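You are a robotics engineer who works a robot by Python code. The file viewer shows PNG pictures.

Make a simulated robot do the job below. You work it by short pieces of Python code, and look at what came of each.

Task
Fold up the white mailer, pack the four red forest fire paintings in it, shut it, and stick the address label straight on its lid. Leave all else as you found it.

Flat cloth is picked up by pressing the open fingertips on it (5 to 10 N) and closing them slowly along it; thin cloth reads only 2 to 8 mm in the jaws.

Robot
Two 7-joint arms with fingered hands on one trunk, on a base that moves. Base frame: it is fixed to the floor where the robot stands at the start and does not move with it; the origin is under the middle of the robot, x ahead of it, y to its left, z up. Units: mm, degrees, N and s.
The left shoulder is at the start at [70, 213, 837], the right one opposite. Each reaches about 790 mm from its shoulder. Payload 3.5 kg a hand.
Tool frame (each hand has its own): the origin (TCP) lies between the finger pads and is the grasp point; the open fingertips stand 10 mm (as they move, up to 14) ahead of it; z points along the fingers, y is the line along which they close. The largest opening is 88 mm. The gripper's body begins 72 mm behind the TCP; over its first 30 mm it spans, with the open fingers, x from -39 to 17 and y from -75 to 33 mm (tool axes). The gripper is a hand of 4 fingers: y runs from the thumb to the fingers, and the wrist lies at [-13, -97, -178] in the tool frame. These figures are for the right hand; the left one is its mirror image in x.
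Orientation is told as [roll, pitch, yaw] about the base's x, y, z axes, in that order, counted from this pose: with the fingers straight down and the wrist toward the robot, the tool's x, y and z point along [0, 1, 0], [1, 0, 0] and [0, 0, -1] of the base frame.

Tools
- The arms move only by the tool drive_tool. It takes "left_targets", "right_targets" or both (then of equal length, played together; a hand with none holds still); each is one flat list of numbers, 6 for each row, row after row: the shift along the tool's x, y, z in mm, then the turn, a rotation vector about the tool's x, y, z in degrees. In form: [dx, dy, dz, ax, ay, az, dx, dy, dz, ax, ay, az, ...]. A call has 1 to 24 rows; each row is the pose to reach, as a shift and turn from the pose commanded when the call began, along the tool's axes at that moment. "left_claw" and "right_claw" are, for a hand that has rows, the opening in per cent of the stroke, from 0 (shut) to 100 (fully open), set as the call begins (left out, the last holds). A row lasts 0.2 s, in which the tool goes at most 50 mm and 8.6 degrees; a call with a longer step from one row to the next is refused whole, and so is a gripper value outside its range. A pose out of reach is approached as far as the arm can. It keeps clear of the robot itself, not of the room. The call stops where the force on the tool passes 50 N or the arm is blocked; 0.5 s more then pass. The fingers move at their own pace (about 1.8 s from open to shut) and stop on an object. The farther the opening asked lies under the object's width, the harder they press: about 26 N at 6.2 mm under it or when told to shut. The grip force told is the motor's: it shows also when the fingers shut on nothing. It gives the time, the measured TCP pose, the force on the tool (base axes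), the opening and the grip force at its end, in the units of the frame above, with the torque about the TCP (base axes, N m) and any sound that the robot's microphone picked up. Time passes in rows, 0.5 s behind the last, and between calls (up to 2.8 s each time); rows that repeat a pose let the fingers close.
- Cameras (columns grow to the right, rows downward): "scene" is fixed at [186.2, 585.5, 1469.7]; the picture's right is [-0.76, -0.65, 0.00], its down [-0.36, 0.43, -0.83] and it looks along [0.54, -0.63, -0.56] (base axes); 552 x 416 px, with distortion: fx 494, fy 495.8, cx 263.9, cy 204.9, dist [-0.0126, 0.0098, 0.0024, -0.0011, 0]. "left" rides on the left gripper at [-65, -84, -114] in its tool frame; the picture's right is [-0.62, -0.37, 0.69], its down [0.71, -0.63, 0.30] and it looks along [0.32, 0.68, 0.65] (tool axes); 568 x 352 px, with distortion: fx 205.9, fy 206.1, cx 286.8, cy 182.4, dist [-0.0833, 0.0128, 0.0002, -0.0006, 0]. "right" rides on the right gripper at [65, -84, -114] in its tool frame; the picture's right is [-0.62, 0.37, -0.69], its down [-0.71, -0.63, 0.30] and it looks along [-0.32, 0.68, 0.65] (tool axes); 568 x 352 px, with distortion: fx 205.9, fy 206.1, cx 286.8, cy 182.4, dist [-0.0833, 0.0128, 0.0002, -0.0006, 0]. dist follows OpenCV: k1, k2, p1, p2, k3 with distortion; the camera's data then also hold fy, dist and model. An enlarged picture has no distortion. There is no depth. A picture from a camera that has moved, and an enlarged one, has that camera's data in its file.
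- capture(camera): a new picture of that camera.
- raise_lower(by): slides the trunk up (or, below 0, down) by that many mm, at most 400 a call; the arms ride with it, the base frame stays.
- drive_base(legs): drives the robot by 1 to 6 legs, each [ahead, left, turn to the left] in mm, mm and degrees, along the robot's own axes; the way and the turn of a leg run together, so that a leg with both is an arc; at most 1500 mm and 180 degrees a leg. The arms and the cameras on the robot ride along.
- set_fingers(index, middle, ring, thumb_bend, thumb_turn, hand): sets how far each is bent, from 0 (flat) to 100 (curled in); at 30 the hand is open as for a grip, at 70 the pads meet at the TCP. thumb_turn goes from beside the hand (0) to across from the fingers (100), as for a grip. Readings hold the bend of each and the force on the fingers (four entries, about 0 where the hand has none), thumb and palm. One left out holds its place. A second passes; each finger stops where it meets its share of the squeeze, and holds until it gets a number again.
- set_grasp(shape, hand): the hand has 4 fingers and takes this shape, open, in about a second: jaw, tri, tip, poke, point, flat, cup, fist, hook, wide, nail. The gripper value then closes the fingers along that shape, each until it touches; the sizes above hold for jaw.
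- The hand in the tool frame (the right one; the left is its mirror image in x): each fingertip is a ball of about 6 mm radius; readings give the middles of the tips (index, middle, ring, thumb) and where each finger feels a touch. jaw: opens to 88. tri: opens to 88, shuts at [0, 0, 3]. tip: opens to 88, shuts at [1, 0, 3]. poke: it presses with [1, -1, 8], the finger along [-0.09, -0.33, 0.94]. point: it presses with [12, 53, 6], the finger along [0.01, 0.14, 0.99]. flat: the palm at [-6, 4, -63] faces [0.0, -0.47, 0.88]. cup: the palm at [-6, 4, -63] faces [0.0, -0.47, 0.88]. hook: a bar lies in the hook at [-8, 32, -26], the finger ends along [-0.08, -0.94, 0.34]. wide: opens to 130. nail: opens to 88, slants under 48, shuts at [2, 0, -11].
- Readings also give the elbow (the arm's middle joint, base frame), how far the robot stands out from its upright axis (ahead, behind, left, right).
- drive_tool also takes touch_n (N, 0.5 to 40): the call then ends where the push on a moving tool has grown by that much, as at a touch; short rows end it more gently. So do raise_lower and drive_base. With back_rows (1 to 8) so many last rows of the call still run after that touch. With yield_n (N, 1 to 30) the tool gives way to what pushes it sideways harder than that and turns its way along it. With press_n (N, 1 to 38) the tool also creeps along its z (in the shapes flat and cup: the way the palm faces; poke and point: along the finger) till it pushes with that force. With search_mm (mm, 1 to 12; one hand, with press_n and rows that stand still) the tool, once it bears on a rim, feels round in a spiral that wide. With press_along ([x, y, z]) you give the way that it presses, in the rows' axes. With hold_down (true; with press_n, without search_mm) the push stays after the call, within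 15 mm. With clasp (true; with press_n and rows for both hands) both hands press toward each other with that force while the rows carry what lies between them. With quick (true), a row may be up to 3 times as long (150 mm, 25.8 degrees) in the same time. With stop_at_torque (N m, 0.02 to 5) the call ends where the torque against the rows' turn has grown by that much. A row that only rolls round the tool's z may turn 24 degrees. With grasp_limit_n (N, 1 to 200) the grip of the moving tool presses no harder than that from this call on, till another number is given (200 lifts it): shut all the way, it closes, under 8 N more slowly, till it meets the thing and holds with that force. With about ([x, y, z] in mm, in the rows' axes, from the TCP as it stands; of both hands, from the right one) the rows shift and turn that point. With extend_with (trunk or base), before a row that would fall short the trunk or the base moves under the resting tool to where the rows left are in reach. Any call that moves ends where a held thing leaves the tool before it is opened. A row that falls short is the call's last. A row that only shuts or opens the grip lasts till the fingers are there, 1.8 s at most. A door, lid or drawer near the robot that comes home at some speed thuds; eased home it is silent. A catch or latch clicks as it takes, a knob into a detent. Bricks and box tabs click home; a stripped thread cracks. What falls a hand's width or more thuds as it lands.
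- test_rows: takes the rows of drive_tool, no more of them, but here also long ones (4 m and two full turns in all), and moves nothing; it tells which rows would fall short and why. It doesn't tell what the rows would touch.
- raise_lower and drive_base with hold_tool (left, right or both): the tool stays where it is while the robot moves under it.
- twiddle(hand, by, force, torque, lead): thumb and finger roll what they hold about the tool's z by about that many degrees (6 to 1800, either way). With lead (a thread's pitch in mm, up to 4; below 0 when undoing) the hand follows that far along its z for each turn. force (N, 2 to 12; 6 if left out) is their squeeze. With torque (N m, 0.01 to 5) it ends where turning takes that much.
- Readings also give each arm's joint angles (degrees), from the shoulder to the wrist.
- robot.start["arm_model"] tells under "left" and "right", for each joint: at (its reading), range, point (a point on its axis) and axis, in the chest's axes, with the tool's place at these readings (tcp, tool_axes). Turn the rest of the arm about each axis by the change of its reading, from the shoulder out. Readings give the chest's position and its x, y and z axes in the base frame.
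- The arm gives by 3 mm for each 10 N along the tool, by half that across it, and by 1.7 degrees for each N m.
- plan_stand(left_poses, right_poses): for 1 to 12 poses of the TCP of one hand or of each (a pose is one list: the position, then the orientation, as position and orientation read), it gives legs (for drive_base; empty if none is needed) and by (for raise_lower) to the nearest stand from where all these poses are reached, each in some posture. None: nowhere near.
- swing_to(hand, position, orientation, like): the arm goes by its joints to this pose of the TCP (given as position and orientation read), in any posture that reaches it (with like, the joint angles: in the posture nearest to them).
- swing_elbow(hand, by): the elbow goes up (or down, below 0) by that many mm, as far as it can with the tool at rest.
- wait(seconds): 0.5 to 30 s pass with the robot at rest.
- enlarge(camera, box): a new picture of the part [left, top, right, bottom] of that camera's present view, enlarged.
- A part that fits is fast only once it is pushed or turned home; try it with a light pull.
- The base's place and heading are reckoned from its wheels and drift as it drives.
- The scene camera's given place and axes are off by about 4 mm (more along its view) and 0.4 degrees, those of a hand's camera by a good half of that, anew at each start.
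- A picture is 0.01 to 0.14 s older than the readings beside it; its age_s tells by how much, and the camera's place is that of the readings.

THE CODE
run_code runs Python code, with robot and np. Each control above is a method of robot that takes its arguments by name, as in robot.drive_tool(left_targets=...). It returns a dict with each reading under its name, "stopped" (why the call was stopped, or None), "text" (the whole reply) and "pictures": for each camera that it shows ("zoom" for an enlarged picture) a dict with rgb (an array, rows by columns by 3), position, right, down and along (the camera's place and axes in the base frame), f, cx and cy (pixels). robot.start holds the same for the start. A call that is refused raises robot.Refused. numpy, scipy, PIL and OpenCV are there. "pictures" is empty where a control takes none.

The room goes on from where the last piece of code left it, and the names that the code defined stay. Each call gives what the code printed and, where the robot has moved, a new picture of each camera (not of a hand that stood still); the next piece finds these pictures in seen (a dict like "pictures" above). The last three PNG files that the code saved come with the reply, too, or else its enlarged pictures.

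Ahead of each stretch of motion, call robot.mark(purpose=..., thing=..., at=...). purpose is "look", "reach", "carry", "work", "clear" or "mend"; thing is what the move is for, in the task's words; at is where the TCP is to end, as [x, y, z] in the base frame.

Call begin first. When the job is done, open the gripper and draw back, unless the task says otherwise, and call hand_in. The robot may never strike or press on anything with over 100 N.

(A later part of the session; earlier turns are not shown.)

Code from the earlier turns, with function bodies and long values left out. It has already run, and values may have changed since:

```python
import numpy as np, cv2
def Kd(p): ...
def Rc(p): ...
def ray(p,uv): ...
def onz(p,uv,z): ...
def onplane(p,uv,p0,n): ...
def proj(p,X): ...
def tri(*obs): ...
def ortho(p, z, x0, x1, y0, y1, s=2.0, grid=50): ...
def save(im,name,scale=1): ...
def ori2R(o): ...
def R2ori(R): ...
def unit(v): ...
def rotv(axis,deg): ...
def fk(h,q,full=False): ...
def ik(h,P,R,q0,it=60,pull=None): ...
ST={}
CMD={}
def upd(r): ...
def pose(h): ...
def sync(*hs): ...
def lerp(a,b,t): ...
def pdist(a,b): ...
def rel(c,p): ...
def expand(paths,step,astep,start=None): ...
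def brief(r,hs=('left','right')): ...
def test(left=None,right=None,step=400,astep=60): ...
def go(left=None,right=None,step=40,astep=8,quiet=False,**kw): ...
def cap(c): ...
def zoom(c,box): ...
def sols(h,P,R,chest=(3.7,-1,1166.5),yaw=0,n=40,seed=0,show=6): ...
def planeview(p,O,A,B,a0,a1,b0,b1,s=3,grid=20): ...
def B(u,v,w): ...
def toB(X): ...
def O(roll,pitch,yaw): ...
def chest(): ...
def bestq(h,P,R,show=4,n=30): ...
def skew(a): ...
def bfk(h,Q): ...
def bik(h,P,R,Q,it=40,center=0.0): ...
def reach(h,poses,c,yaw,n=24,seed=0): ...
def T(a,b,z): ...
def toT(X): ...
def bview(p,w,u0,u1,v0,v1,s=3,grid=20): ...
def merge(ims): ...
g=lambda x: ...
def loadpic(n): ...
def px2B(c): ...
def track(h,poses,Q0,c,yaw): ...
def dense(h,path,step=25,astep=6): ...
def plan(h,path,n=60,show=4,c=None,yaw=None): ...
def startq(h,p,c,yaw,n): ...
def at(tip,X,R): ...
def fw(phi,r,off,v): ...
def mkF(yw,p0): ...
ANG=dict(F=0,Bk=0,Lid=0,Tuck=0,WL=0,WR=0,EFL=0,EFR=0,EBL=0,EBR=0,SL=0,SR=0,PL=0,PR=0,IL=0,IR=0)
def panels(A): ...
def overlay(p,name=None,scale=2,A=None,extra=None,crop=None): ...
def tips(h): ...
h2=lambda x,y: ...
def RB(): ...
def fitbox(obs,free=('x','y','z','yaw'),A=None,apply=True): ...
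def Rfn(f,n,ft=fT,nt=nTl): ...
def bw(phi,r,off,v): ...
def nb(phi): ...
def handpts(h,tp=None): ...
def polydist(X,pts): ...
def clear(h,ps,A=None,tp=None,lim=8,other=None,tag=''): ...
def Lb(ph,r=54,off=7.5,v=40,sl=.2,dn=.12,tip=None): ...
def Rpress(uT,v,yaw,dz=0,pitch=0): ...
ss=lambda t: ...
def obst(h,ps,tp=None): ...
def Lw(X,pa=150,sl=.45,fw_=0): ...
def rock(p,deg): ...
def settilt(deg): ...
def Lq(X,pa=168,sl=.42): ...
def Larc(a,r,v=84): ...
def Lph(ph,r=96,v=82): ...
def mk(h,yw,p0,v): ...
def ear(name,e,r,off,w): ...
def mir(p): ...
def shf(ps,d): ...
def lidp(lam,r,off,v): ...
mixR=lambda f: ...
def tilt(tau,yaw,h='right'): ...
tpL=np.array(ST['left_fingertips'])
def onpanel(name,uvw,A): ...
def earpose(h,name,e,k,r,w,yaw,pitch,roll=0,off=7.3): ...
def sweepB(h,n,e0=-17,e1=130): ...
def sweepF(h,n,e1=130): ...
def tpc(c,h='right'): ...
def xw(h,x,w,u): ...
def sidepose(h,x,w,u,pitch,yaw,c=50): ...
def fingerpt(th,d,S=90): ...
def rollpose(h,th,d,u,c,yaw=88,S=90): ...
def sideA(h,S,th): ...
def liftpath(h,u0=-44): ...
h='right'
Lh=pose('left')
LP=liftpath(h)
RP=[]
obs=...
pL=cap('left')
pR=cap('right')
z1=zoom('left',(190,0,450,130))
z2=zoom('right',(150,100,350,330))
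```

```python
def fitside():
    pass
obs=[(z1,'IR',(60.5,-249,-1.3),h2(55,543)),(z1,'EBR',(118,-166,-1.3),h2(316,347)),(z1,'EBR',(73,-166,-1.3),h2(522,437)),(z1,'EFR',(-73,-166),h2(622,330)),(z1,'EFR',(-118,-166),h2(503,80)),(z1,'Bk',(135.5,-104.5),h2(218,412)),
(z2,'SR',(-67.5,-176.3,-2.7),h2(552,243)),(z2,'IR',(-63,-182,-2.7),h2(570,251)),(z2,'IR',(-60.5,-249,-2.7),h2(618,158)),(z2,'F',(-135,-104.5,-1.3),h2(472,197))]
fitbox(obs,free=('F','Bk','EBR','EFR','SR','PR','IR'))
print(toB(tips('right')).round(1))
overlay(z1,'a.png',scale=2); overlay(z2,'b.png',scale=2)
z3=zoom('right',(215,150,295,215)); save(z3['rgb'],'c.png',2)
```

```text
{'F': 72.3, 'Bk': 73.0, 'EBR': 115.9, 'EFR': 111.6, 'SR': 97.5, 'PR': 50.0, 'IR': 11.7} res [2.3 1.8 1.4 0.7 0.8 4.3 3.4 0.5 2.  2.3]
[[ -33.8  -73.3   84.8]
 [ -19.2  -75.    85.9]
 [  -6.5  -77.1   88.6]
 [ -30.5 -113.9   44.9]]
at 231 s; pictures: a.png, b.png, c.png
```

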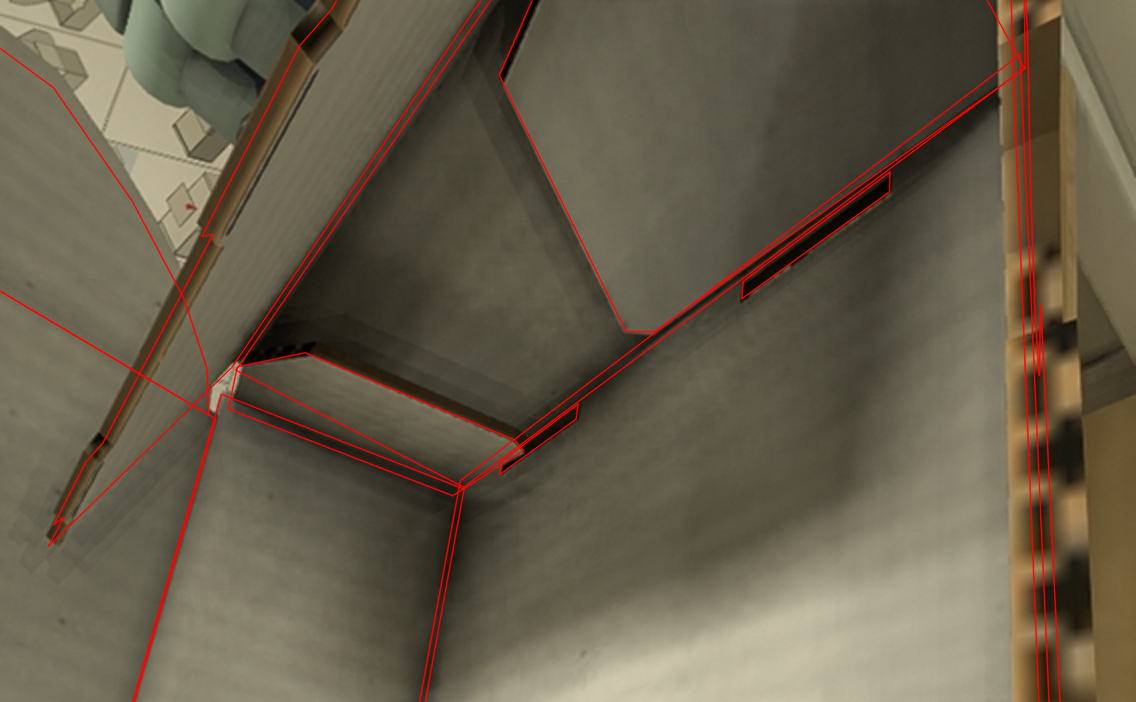

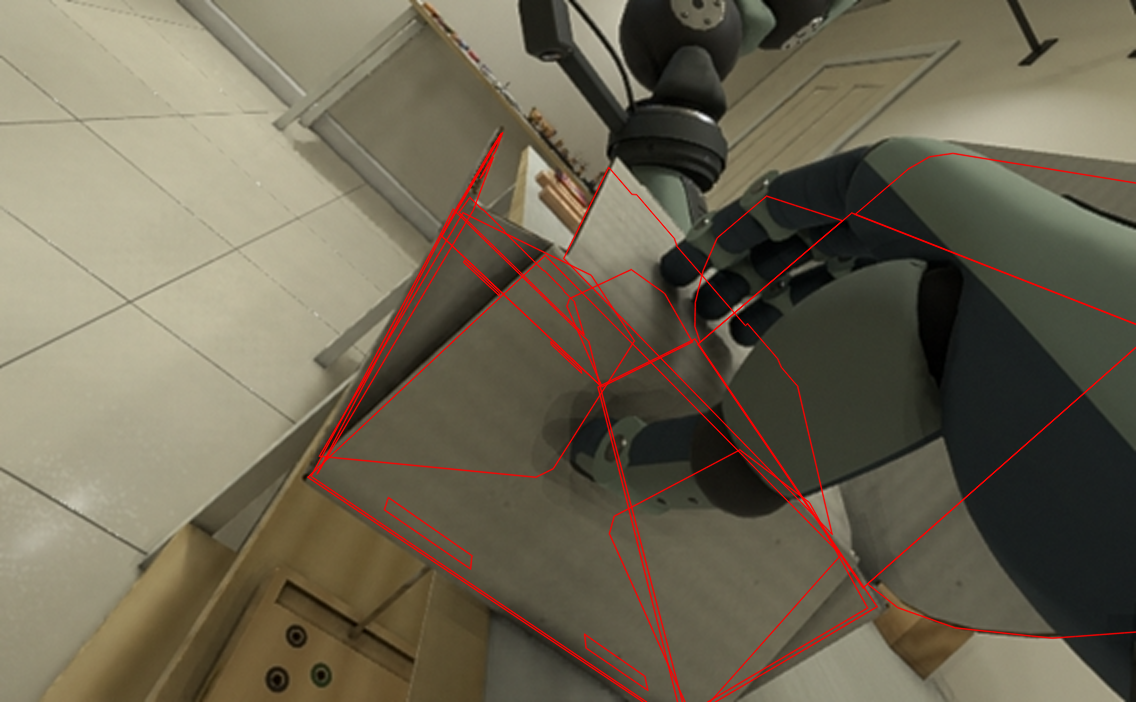

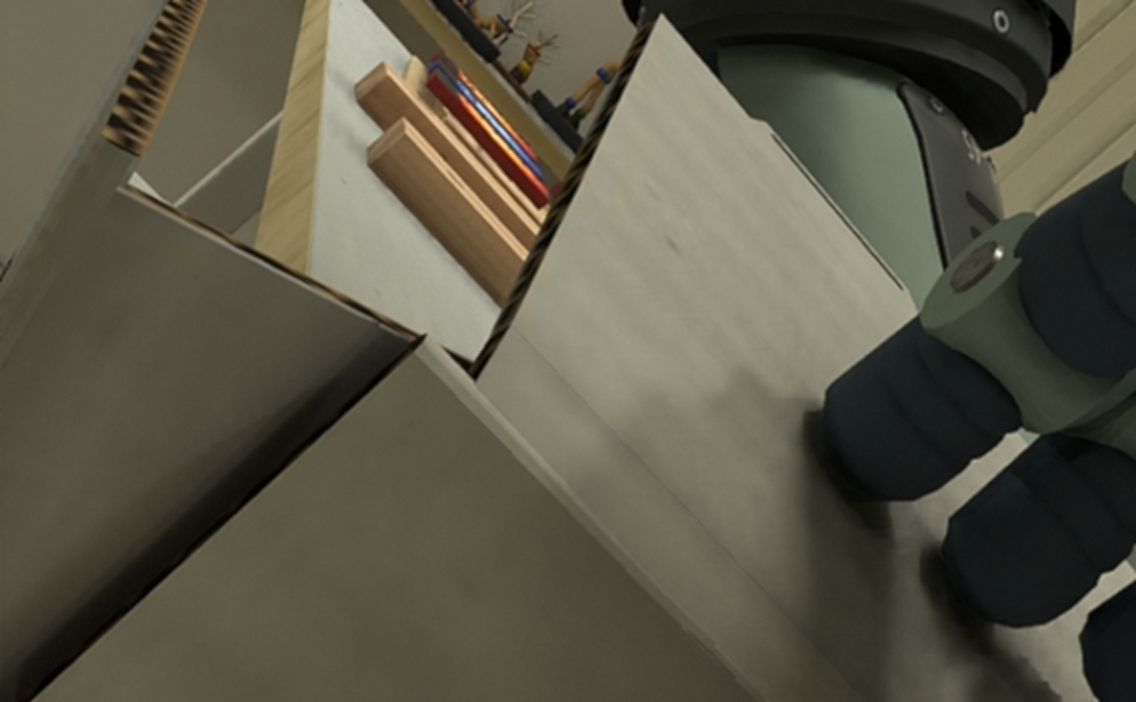

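```python
r=go(right=[sidepose(h,31,70,-17,-43,88)],step=3,astep=2,touch_n=5)
print(toB(tips('right')).round(1),(RB().T@np.array(ST['right_contact_force'])).round(1))
z1=zoom('left',(190,0,450,130)); z2=zoom('right',(150,100,350,330))
overlay(z1,'a.png',scale=2); overlay(z2,'b.png',scale=2)
```

```text
t 232.6 stopped: stopped in row 5 (right hand): the force on the tool changed by as much as was asked; the commanded pose now lies on the row's line, as far along as the tool got
  right [743.3, -50.0, 865.7] [-0.9, -44.4, 112.3] F [-0.3, -2.0, 4.5] T [0.15, 0.02, 0.01] w 43.8 ff [0.9, 4.1, 0.0, 0.0, 0.0, 0.0] q [68.6, 65.9, 60.6, 98.7, -9.2, -53.3, -130.9]
  > left_touch: [[-5.4, -4.6, 0.6], -, -, -]
  > right_touch: [[6.0, 24.1, 6.6], [-7.4, 28.4, 9.7], -, -]
  > right joints allow a turn about the tool's z of: [120.0, -90.0]
  > stopped in row 5 (right hand): the force on the tool changed by as much as was asked; the commanded pose now lies on the row's line, as far along as the tool got
[[ -33.4  -75.3   79.7]
 [ -18.4  -74.4   80.3]
 [  -5.2  -77.3   83.1]
 [ -28.5 -115.    39.8]] [-1.1 -1.7  4.5]
at 233 s; pictures: scene, right, a.png, b.png
```

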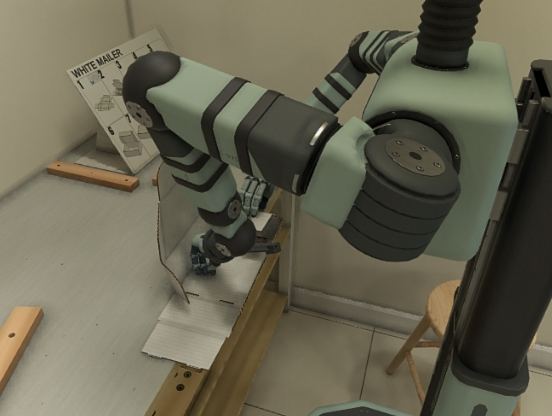

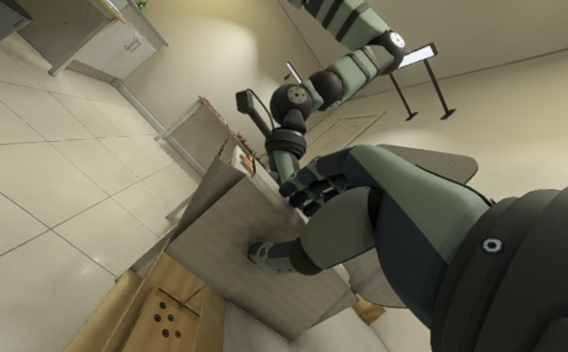

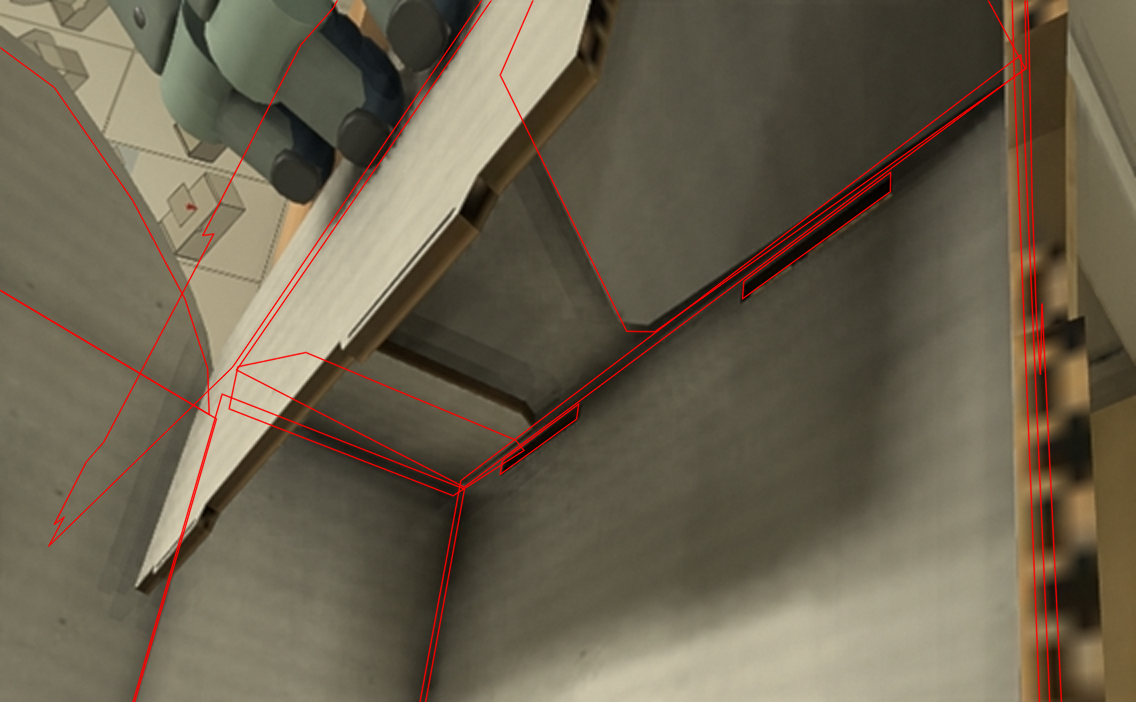

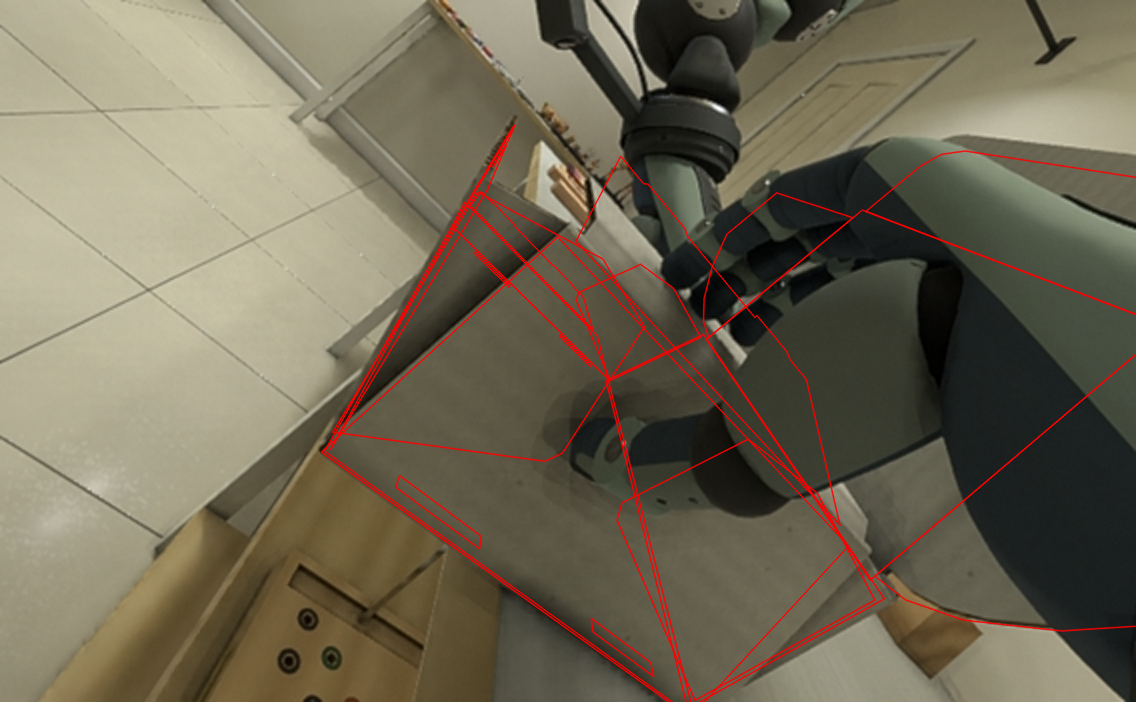

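```python
def RD(psi,beta,rho=0):
    b=np.radians(beta); z=np.array([0,np.cos(b),-np.sin(b)]); y=np.array([1.,0,0]); M=np.stack([np.cross(y,z),y,z],1)
    return RB()@rotv([0,0,1],psi)@M@rotv([0,0,1],rho)
tp=np.array(ST['right_fingertips']); print(tp)
tp50=tpc(50); TB=tp50[3]; IX=tp50[0]
print(pdist(pose('right'),(pose('right')[0],RD(0,45,-90))))
XC=-6.0
def onthumb(u,w,psi,beta,rho=0,x=XC): return at(TB,xw('right',x,w,u),RD(psi,beta,rho))
def onindex(u,w,psi,beta,rho=0,x=XC): return at(IX,xw('right',x,w,u),RD(psi,beta,rho))
Aup={**ANG,'SR':91,'PR':20,'IR':5,'EFR':92,'EBR':92,'Lid':18}
def show(P,tp=tp50,lim=6):
    for tag,A,p in P:
        tb=toB(tp@p[1].T+p[0])
        clear('right',p,A={**Aup,**A},tp=tp,lim=lim,other=(Lh,tpL),tag='%s ix%s rg%s th%s'%(tag,tb[0].round(),tb[2].round(),tb[3].round()))
DA=[('a1',{},onthumb(-26,46,0,30,-85)),('a2',{},onthumb(-18,50,0,22,-60)),('a3',{},onthumb(-5,50,0,20,-30)),('a4',{},onthumb(15,48,-2,20,-5)),
('b1',{},onthumb(38,48,-2,20,0)),('b2',{},onthumb(40,48,22,20,0)),('b3',{'Bk':90},onthumb(21,48,22,20,0))]
DB=[('c1',{'Bk':90},onthumb(22,48,10,20,0)),('c2',{'Bk':90},onthumb(20,48,-3,20,0)),('c3',{'Bk':90},onthumb(-2,48,-1,20,0)),('c4',{'Bk':90},onindex(40,52,-3,20,0)),('d1',{'Bk':90},onindex(-42,52,-4,20,0)),('d2',{'Bk':90},onindex(-44,52,-22,20,0)),('d3',{'Bk':90,'F':90},onindex(-21,52,-22,20,0))]
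show(DA+DB)
sync('right')
t=test(right=[p for _,_,p in DA+DB])
```

```text
[[  5.5  27.3   3.1]
 [ -9.4  28.6   3.8]
 [-22.8  28.7   0.2]
 [ -0.2 -28.9   4.1]]
(np.float64(0.0), np.float64(2.0574103302316606))
a1 ix[-26. -84.  96.] rg[  2. -88.  95.] th[ -26. -114.   46.] {'IR:ring2': -7, 'IR:index2': -5, 'IR:middle2': -5, 'SR:thumb2': 0, 'EFR:thumb2': 4}
a2 ix[  7. -93.  98.] rg[  31. -101.   86.] th[ -18. -113.   50.] {'IR:middle2': -7, 'IR:index2': -6, 'IR:ring2': -4, 'SR:thumb2': 0, 'EFR:thumb2': 5}
a3 ix[  42. -102.   80.] rg[  56. -112.   59.] th[  -5. -114.   50.] {'SR:middle2': -6, 'IR:index2': -6, 'EBR:middle2': -4, 'IR:middle2': -3, 'SR:ring2': -1, 'SR:thumb2': 0, 'EBR:ring2': 2, 'EBR:index2': 4}
a4 ix[  72. -112.   57.] rg[  74. -124.   31.] th[  15. -113.   48.] {'SR:index2': -1, 'SR:thumb2': 0, 'EBR:index2': 1, 'SR:middle2': 4, 'EBR:thumb2': 5, 'EBR:middle2': 6}
b1 ix[  95. -113.   52.] rg[  95. -125.   27.] th[  38. -113.   48.] {'SR:thumb2': 0, 'EBR:thumb2': 4}
b2 ix[ 92. -90.  52.] rg[  97. -101.   27.] th[  40. -114.   48.] {'SR:thumb2': 0, 'Bk:index2': 1, 'EBR:thumb2': 4, 'Lid:index2': 5}
b3 ix[ 73. -90.  52.] rg[  78. -101.   27.] th[  21. -114.   48.] {'Bk:index2': -1, 'SR:thumb2': 0, 'Bk:middle2': 1, 'Bk:ring2': 4, 'EBR:ring2': 4, 'EBR:thumb2': 4, 'SR:ring2': 5, 'EBR:index2': 6, 'EBR:middle2': 6}
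c1 ix[  78. -101.   52.] rg[  80. -113.   27.] th[  22. -114.   48.] {'SR:thumb2': 0, 'Bk:index2': 4, 'EBR:index2': 4, 'EBR:thumb2': 4, 'Bk:middle2': 5, 'SR:index2': 5, 'SR:middle2': 5, 'EBR:middle2': 6}
c2 ix[  77. -114.   52.] rg[  77. -126.   27.] th[  20. -114.   48.] {'SR:thumb2': 0, 'EBR:thumb2': 4, 'SR:index2': 5}
c3 ix[  55. -112.   52.] rg[  55. -124.   27.] th[  -2. -114.   48.] {'SR:index2': -2, 'SR:thumb2': 0, 'EBR:index2': 2, 'SR:middle2': 3}
c4 ix[  40. -114.   52.] rg[  39. -126.   27.] th[ -17. -113.   48.] {'SR:thumb2': -1, 'SR:index2': 0, 'EFR:thumb2': 4, 'EBR:index2': 4, 'SR:middle2': 4}
d1 ix[ -42. -114.   52.] rg[ -43. -125.   27.] th[ -99. -112.   48.] {'SR:index2': 0, 'EFR:index2': 4, 'SR:middle2': 4}
d2 ix[ -44. -113.   52.] rg[ -49. -125.   27.] th[-98. -94.  48.] {'SR:index2': 0, 'EFR:index2': 4, 'SR:middle2': 4}
d3 ix[ -21. -113.   52.] rg[ -26. -125.   27.] th[-75. -94.  48.] {'SR:index2': 0, 'F:thumb2': 1, 'EFR:thumb2': 3, 'SR:thumb2': 3, 'EFR:index2': 4, 'SR:middle2': 4}
every row is in reach
right fingertips at the last pose, as now bent (base frame): [[755.0, -62.0, 853.0], [757.0, -67.0, 839.0], [757.0, -75.0, 828.0], [699.0, -65.0, 848.0]]
at 233 s; pictures: scene
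```

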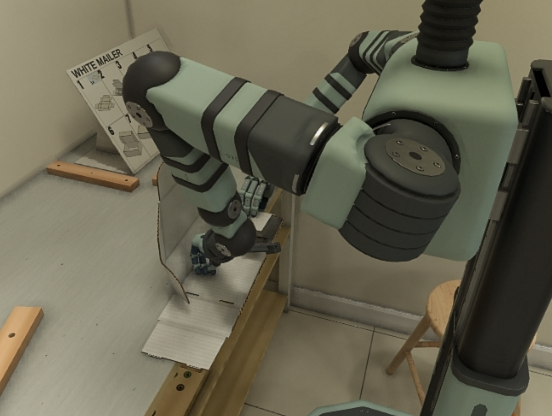

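```python
DA=[('a1',{},onthumb(-27,45,-2,32,-84)),('a2',{},onthumb(-20,49,-12,20,-62)),('a3',{},onthumb(-8,50,-15,18,-35)),('a4',{},onthumb(12,49,-7,19,-10)),
('b1',{},onthumb(40,48,-2,20,0)),('b2',{},onthumb(45,48,12,20,0)),('b2',{},onthumb(45,48,22,20,0))]
show(DA)
t=test(right=[p for _,_,p in DA])
if 'every row' in t['text']:
    robot.mark(purpose='work',thing='white mailer',at=[float(x) for x in onthumb(22,48,22,20,0)[0]])
    r=go(right=[p for _,_,p in DA],step=14,astep=7)
    print(toB(tips('right')).round(1),(RB().T@np.array(ST['right_contact_force'])).round(1))
    ANG.update(SR=91,PR=20,IR=5,EFR=92,EBR=92)
    z1=zoom('left',(190,0,450,130)); pR=cap('right')
    overlay(z1,'a.png',scale=2); overlay(pR,'b.png',scale=2)
```

```text
a1 ix[-24. -82.  93.] rg[  3. -87.  92.] th[ -27. -114.   45.] {'IR:index2': -7, 'IR:middle2': -7, 'IR:ring2': -6, 'SR:thumb2': 0, 'EFR:thumb2': 4}
a2 ix[   6. -100.   98.] rg[  29. -112.   87.] th[ -20. -114.   49.] {'SR:thumb2': 0, 'IR:index2': 0, 'IR:middle2': 2, 'EFR:thumb2': 5, 'IR:ring2': 6}
a3 ix[  38. -113.   85.] rg[  51. -127.   64.] th[  -8. -114.   50.] {'SR:thumb2': 0}
a4 ix[  68. -115.   62.] rg[  71. -127.   37.] th[  12. -114.   49.] {'SR:thumb2': 0, 'SR:index2': 1, 'EBR:index2': 5, 'EBR:thumb2': 6}
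b1 ix[  97. -113.   52.] rg[  97. -125.   27.] th[  40. -114.   48.] {'SR:thumb2': 0, 'EBR:thumb2': 4}
b2 ix[101. -99.  52.] rg[ 103. -111.   27.] th[  45. -114.   48.] {'SR:thumb2': 0, 'EBR:thumb2': 4}
b2 ix[ 97. -90.  52.] rg[ 102. -101.   27.] th[  45. -114.   48.] {'SR:thumb2': 0, 'EBR:thumb2': 4}
every row is in reach
right fingertips at the last pose, as now bent (base frame): [[855.0, 4.0, 851.0], [859.0, 3.0, 838.0], [865.0, -3.0, 826.0], [817.0, -36.0, 847.0]]
  off right 4.6 1.4
t 237.9 stopped: None
  right [840.5, -18.8, 847.9] [69.5, 1.0, 44.7] F [0.7, -2.7, 0.5] T [-0.01, 0.01, 0.03] w 44.4 ff [0.0, 0.0, 0.1, 0.0, 2.7, 0.1] q [51.2, 56.0, 90.6, 78.1, 6.5, -45.5, -53.7]
  > left_touch: [[-6.4, -4.0, -0.4], -, -, -]
  > right_touch: [-, -, -, [3.6, -31.0, 10.3]]
  > right joints allow a turn about the tool's z of: [110.0, -40.0]
[[  97.   -93.    48.7]
 [ 100.   -97.3   34.4]
 [ 102.4 -104.4   23.2]
 [  44.9 -114.3   44. ]] [-0.4 -2.8  0.5]
at 238 s; pictures: scene, right, a.png, b.png
```

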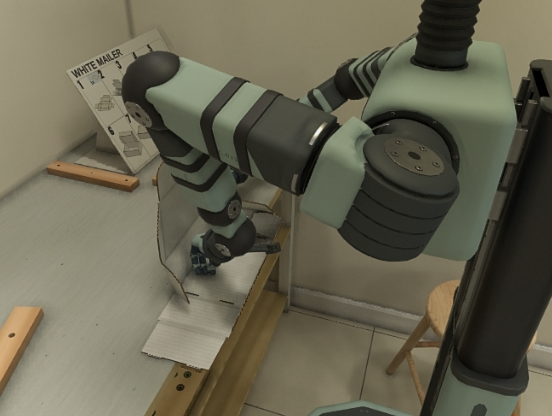

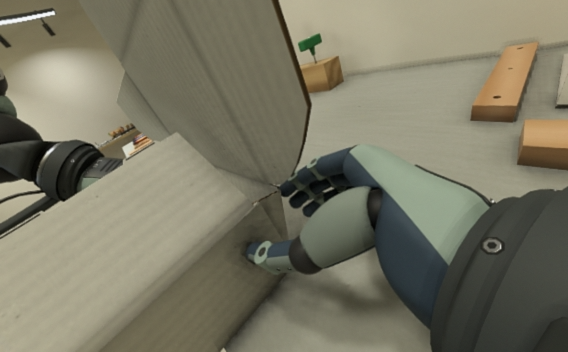

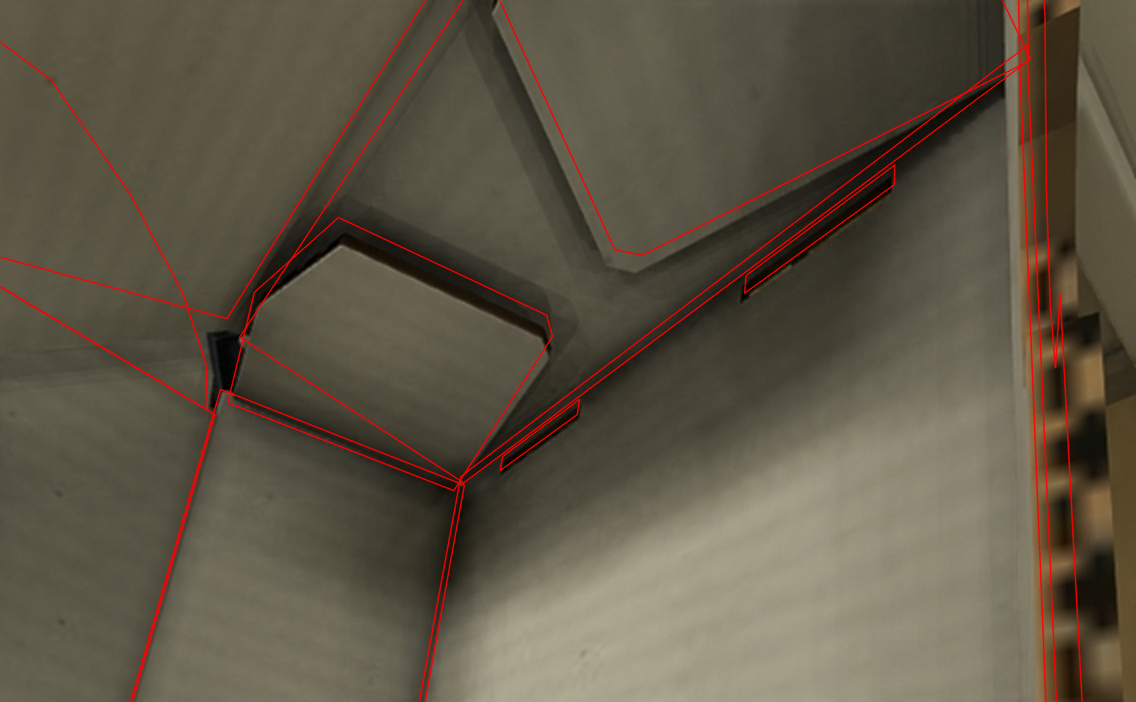

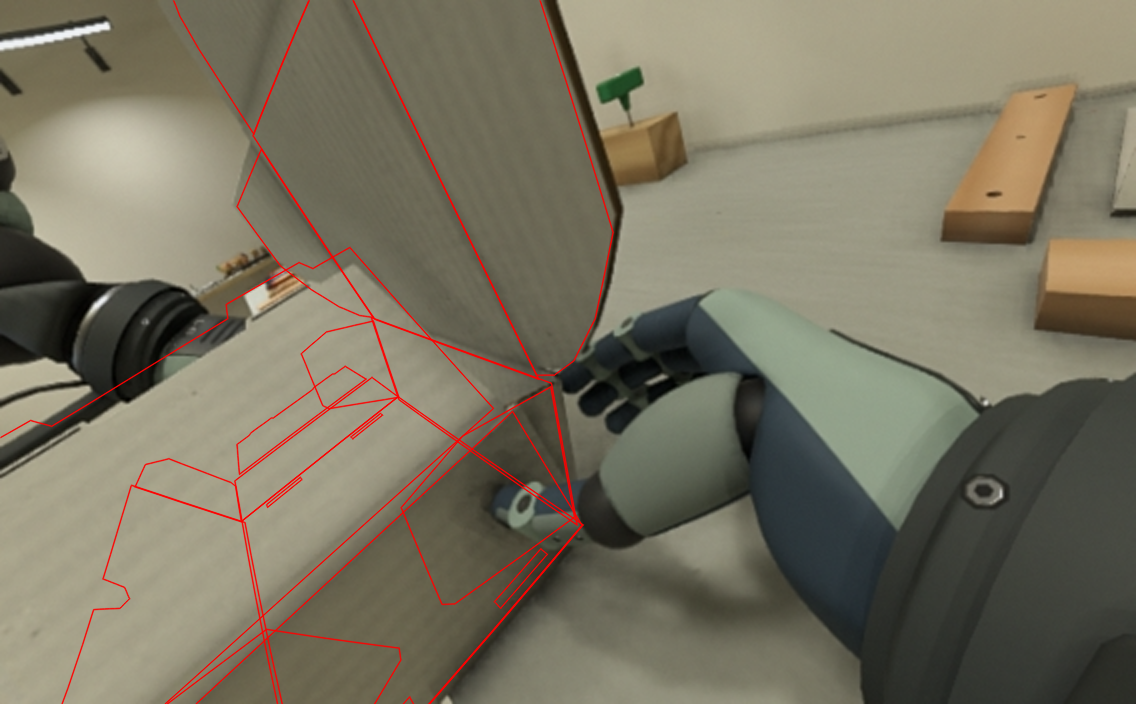

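```python
sync('right'); CMD['right']=(CMD['right'][0]+0.7*RB()[:,1],CMD['right'][1])
r=go(right=[onthumb(22,47,22,20,0)],step=6)
print(toB(tips('right')).round(1),(RB().T@np.array(ST['right_contact_force'])).round(1))
ANG.update(Bk=90,PR=28,IR=4,EBR=92,EFR=95,Lid=10)
z1=zoom('left',(190,0,450,130)); pR=cap('right')
overlay(z1,'a.png',scale=2); overlay(pR,'b.png',scale=2)
```

```text
t 239.3 stopped: None
  right [820.7, -26.7, 850.4] [70.0, -0.1, 45.7] F [5.5, -3.7, -0.3] T [0.02, 0.0, 0.08] w 44.7 ff [2.0, 0.0, 0.1, 0.0, 3.8, 0.0] q [49.8, 59.0, 89.9, 82.8, 4.6, -45.1, -54.7]
  > left_touch: [[-6.0, -3.9, 0.1], -, -, -]
  > right_touch: [[6.4, 24.5, 5.0], -, -, [2.3, -30.8, 8.9]]
  > right joints allow a turn about the tool's z of: [130.0, -40.0]
[[  77.2  -91.2   50.5]
 [  78.6  -96.    37.4]
 [  81.4 -102.9   26.2]
 [  23.5 -116.5   46.6]] [ 3.6 -5.6 -0.3]
at 239 s; pictures: scene, right, a.png, b.png
```

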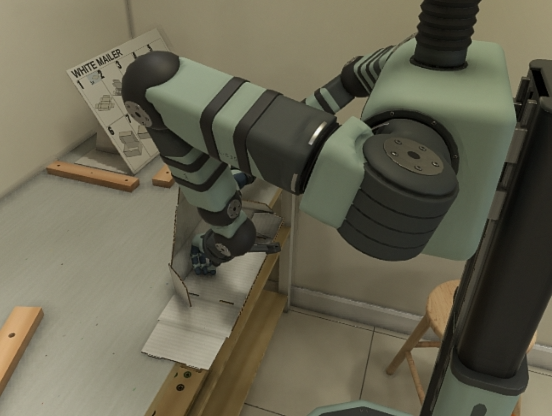

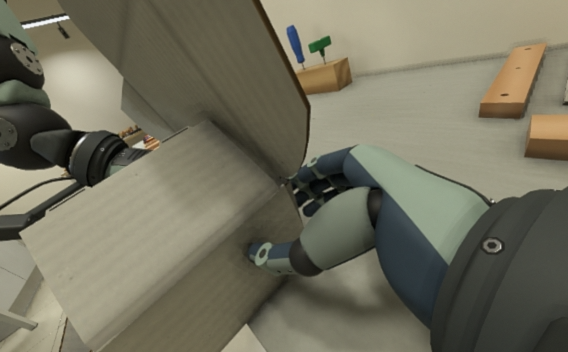

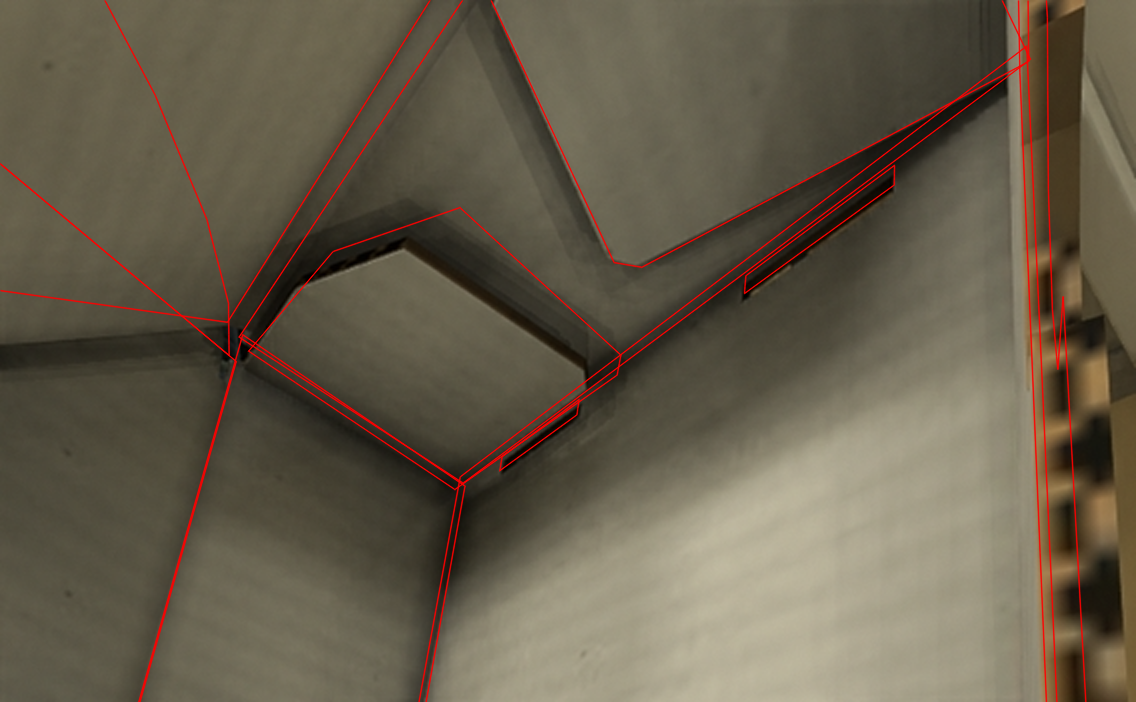

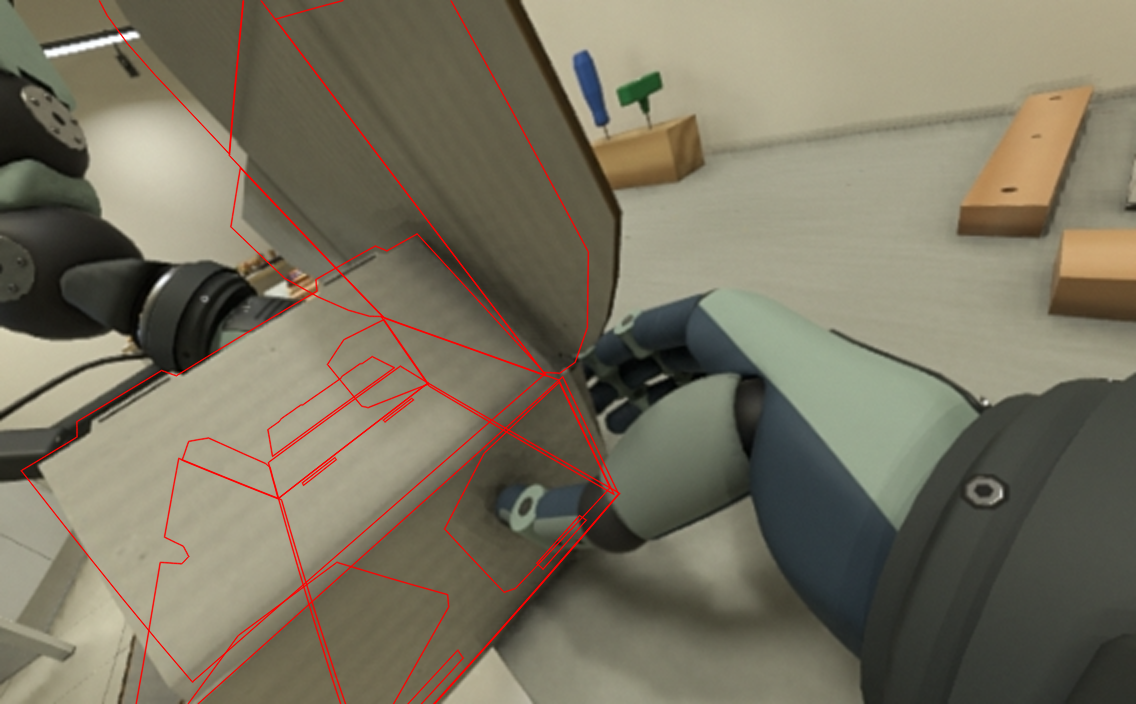

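```python
r=go(right=[onthumb(16,47,22,20,0,x=-6.5)],step=3)
print(toB(tips('right')).round(1),(RB().T@np.array(ST['right_contact_force'])).round(1))
z1=zoom('left',(190,0,450,130)); pR=cap('right')
overlay(z1,'a.png',scale=2); overlay(pR,'b.png',scale=2)
```

```text
off right 3.6 0.2
t 240.5 stopped: None
  right [816.1, -29.3, 850.6] [70.1, -0.2, 45.6] F [5.8, -2.0, 0.1] T [0.05, -0.07, 0.02] w 45.8 ff [3.7, 0.0, 0.0, 0.0, 3.4, 0.1] q [49.3, 59.9, 89.8, 84.0, 4.0, -44.7, -54.8]
  > left_touch: [[-5.0, -4.2, -0.9], -, -, -]
  > right_touch: [[5.7, 25.3, 5.3], -, -, [3.2, -31.1, 9.4]]
  > right joints allow a turn about the tool's z of: [130.0, -40.0]
[[  72.   -91.8   50.8]
 [  73.4  -96.6   37.7]
 [  76.1 -103.5   26.4]
 [  17.5 -116.2   47.4]] [ 4.5 -4.1  0.1]
at 241 s; pictures: scene, right, a.png, b.png
```

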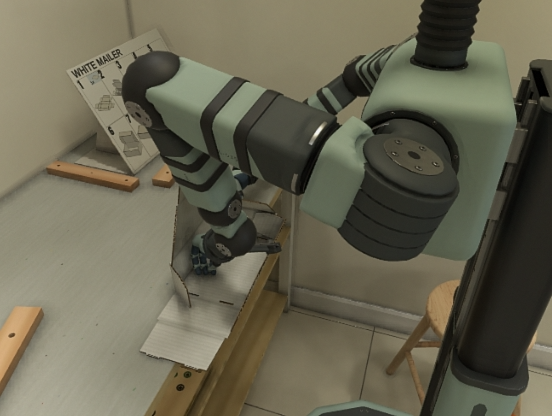

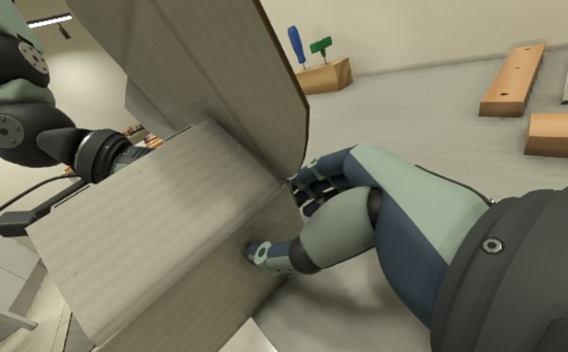

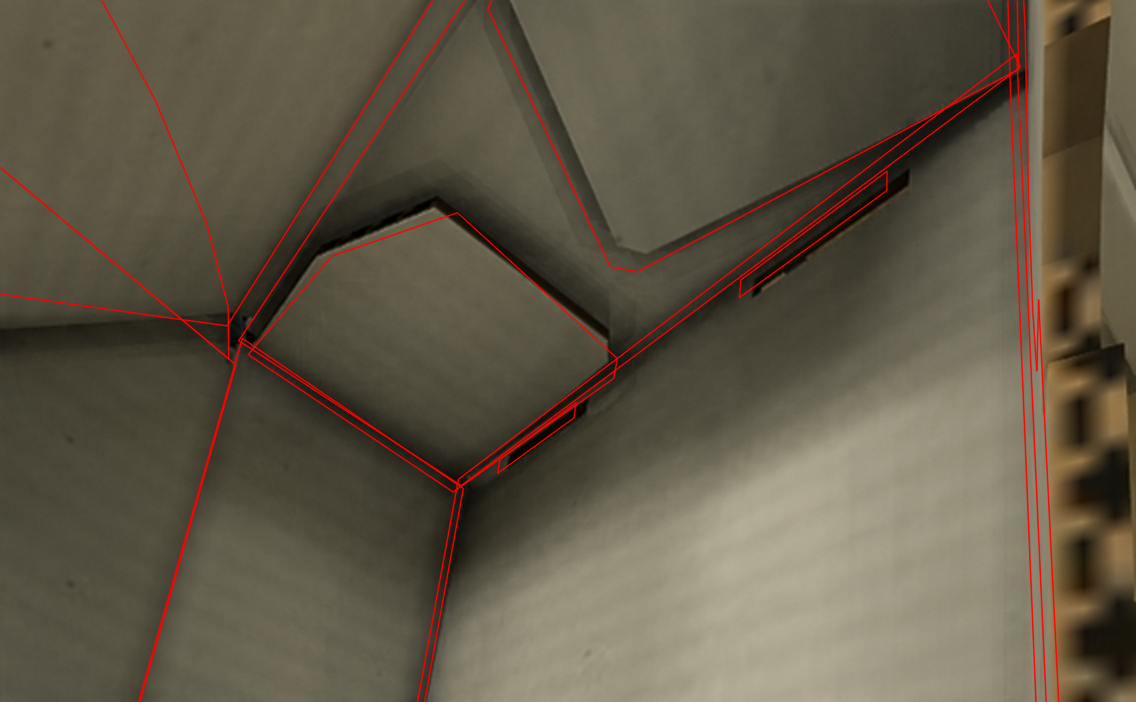

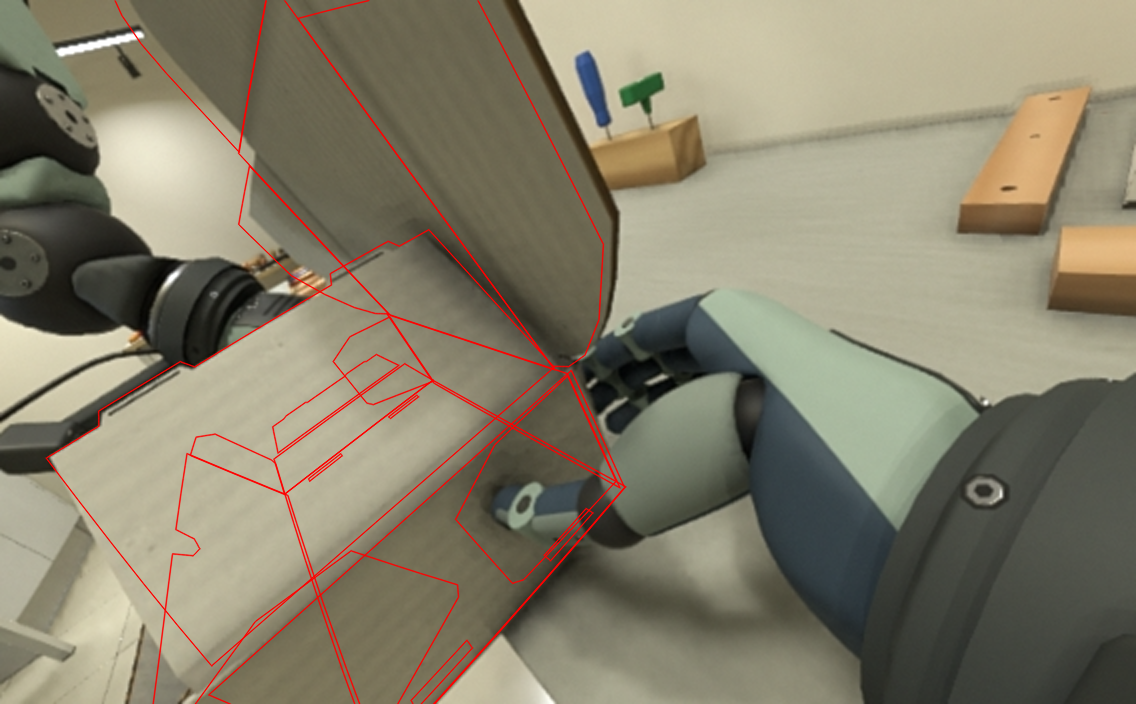

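```python
pL=cap('left')
obs=[(z1,'floor',(21.5,-101,-.3),h2(585,407)),(z1,'floor',(-21.5,-101,-.3),h2(756,290)),(z1,'floor',(-48.5,-101,-.3),h2(909,178)),
(z1,'EBR',(118,-166),h2(435,207)),(z1,'EBR',(131,-141),h2(318,257)),(z1,'EBR',(73,-166),h2(608,340)),(z1,'EFR',(-73,-166),h2(620,247)),(z1,'EFR',(-118,-166),h2(510,0))]
zs=zoom('left',(240,270,400,352)); save(zs['rgb'],'c.png',1)
overlay(pL,'a.png')
```

```text
at 241 s; pictures: c.png, a.png
```

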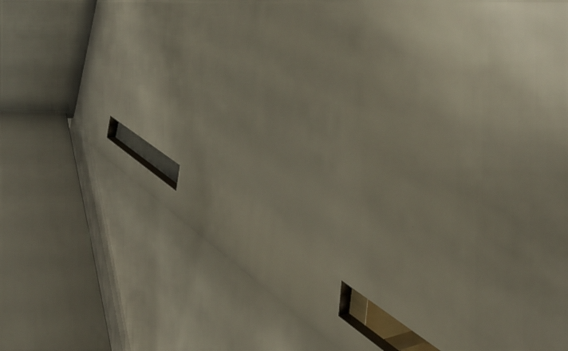

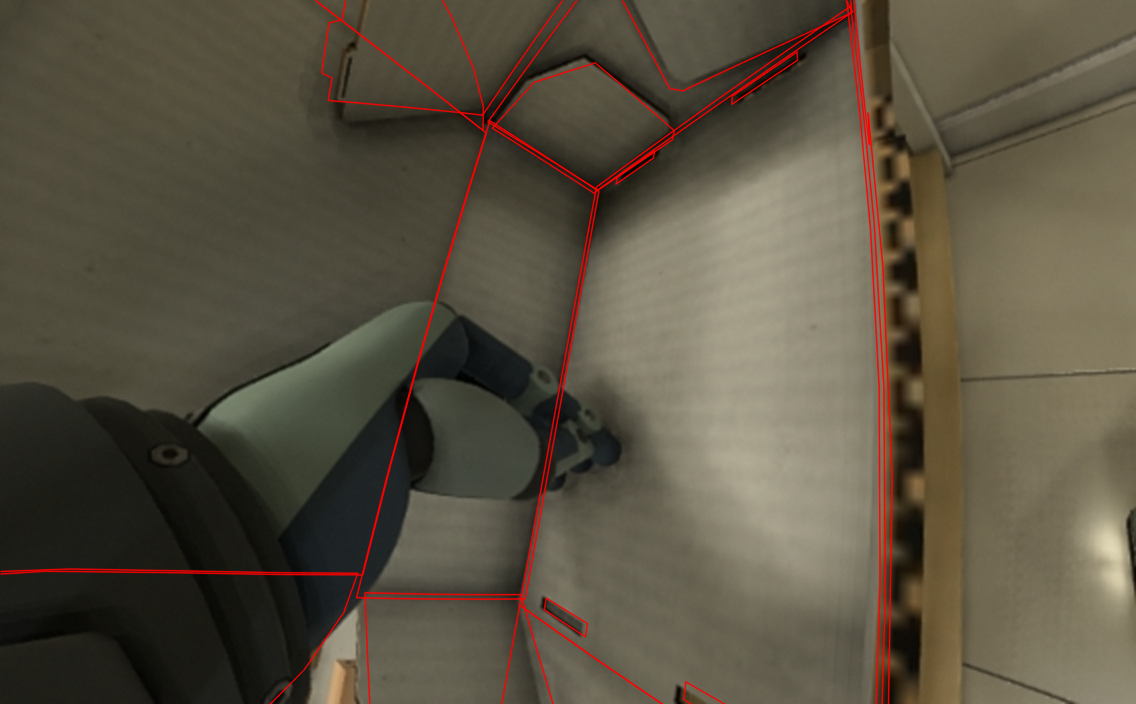

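```python
obs+=[(zs,'floor',(48.5,101,0),(109,127)),(zs,'floor',(21.5,101,0),(178,177)),(zs,'floor',(-21.5,101,0),(340,298)),(pL,'F',[(-135,-104.5,-1.3),(-135,104.5,-1.3)],h2(907,500))]
fitbox(obs,free=('x','y','yaw','Bk','EBR','EFR','F'))
print(toB(tips('right')).round(1),toB(CMD['right'][1]@TB+CMD['right'][0]).round(1))
Aup.update(Bk=87,F=ANG['F'],Lid=10,PR=28)
XO=-7.2
DB=[('c0',{},onthumb(24,47,21,20,0,XO)),('c1',{},onthumb(26,47,10,20,0,XO)),('c2',{},onthumb(20,47,-5,20,0,XO)),('c3',{},onthumb(-2,47,-3.5,20,0,XO)),('c4',{},onindex(35,51,-4,20,0,XO)),('d1',{},onindex(-43,51,-5,20,0,XO)),('d2',{},onindex(-48,51,-14,20,0,XO)),('d2',{},onindex(-46,51,-23,20,0,XO)),('d3',{'F':90},onindex(-19,51,-23,20,0,XO))]
show(DB); t=test(right=[p for _,_,p in DB])
```

```text
{'x': 729.4, 'y': 51.6, 'yaw': 22.0, 'Bk': 85.6, 'EBR': 92.0, 'EFR': 92.6, 'F': 72.4} res [0.1 0.5 0.2 0.5 0.6 0.8 1.  1.9 0.  0.3 0.5 0.4]
[[  75.   -91.4   50.8]
 [  76.5  -96.2   37.7]
 [  79.4 -103.    26.4]
 [  21.2 -117.2   47.4]] [  19.6 -115.1   47. ]
c0 ix[ 77. -92.  51.] rg[  81. -103.   26.] th[  24. -115.   47.] {'Bk:index2': 0, 'SR:thumb2': 1, 'Bk:middle2': 3, 'Bk:ring2': 5, 'EBR:index2': 5, 'EBR:middle2': 5, 'EBR:thumb2': 5, 'EBR:ring2': 6}
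c1 ix[  82. -103.   51.] rg[  84. -114.   26.] th[  26. -115.   47.] {'SR:thumb2': 1, 'Bk:index2': 5, 'EBR:thumb2': 5, 'EBR:index2': 6}
c2 ix[  77. -117.   51.] rg[  76. -129.   26.] th[  20. -115.   47.] {'SR:thumb2': 1, 'EBR:thumb2': 6}
c3 ix[  55. -116.   51.] rg[  55. -128.   26.] th[  -2. -115.   47.] {'SR:thumb2': 1, 'SR:index2': 2, 'EBR:index2': 6}
c4 ix[  35. -115.   51.] rg[  34. -127.   26.] th[ -22. -113.   47.] {'SR:thumb2': -1, 'SR:index2': 1, 'EFR:thumb2': 4, 'EBR:index2': 5, 'SR:middle2': 6}
d1 ix[ -43. -115.   51.] rg[ -44. -127.   26.] th[-100. -112.   47.] {'SR:index2': 1, 'EFR:index2': 5, 'SR:middle2': 6}
d2 ix[ -48. -115.   51.] rg[ -51. -126.   26.] th[-104. -103.   47.] {'SR:index2': 1, 'EFR:index2': 5, 'SR:middle2': 6}
d2 ix[ -46. -115.   51.] rg[ -51. -126.   26.] th[-100.  -94.   47.] {'SR:index2': 1, 'EFR:index2': 5, 'SR:middle2': 5}
d3 ix[ -19. -115.   51.] rg[ -24. -126.   26.] th[-73. -94.  47.] {'F:thumb2': -2, 'EFR:thumb2': 1, 'SR:index2': 1, 'SR:thumb2': 1, 'EFR:index2': 5, 'SR:middle2': 5}
every row is in reach
right fingertips at the last pose, as now bent (base frame): [[755.0, -62.0, 854.0], [754.0, -67.0, 841.0], [755.0, -74.0, 829.0], [696.0, -63.0, 849.0]]
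at 241 s; pictures: scene
```

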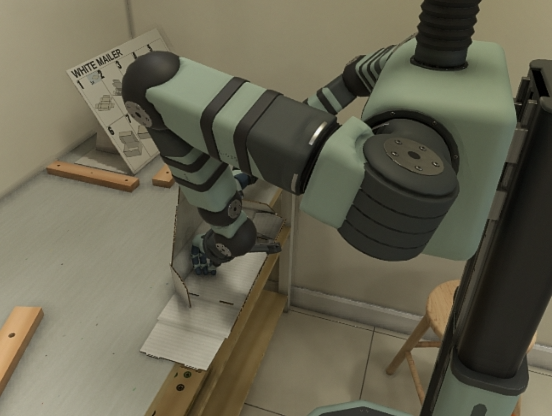

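```python
r=upd(robot.set_fingers(index=56,middle=56,ring=56,hand='right')); brief(r,('right',))
print(toB(tips('right')).round(1),(RB().T@np.array(ST['right_contact_force'])).round(1))
ANG['Bk']=89
z1=zoom('left',(190,0,450,130)); overlay(z1,'a.png',scale=2)
```

```text
t 241.6 stopped: None
  right [816.1, -29.4, 850.9] [70.0, -0.3, 45.8] F [6.4, -2.4, 0.7] T [0.05, -0.02, 0.12] w 36.8 ff [3.9, 4.1, 0.0, 0.0, 6.7, 0.0] q [49.4, 59.8, 89.8, 83.9, 4.1, -44.9, -54.9]
  > left_mean force: [-2.22, -2.95, 25.05]
  > left_touch: [[-4.6, -3.5, -1.0], -, -, -]
  > right_mean force: [5.66, -3.09, 0.99]
  > right_touch: [[5.8, 20.6, 6.3], [-8.8, 18.6, 6.1], -, [2.1, -29.7, 9.1]]
[[  70.3  -92.5   51.7]
 [  69.   -98.4   37.5]
 [  73.8 -105.1   26.1]
 [  24.4 -116.8   46.4]] [ 5.  -4.6  0.7]
at 242 s; pictures: scene, right, a.png
```

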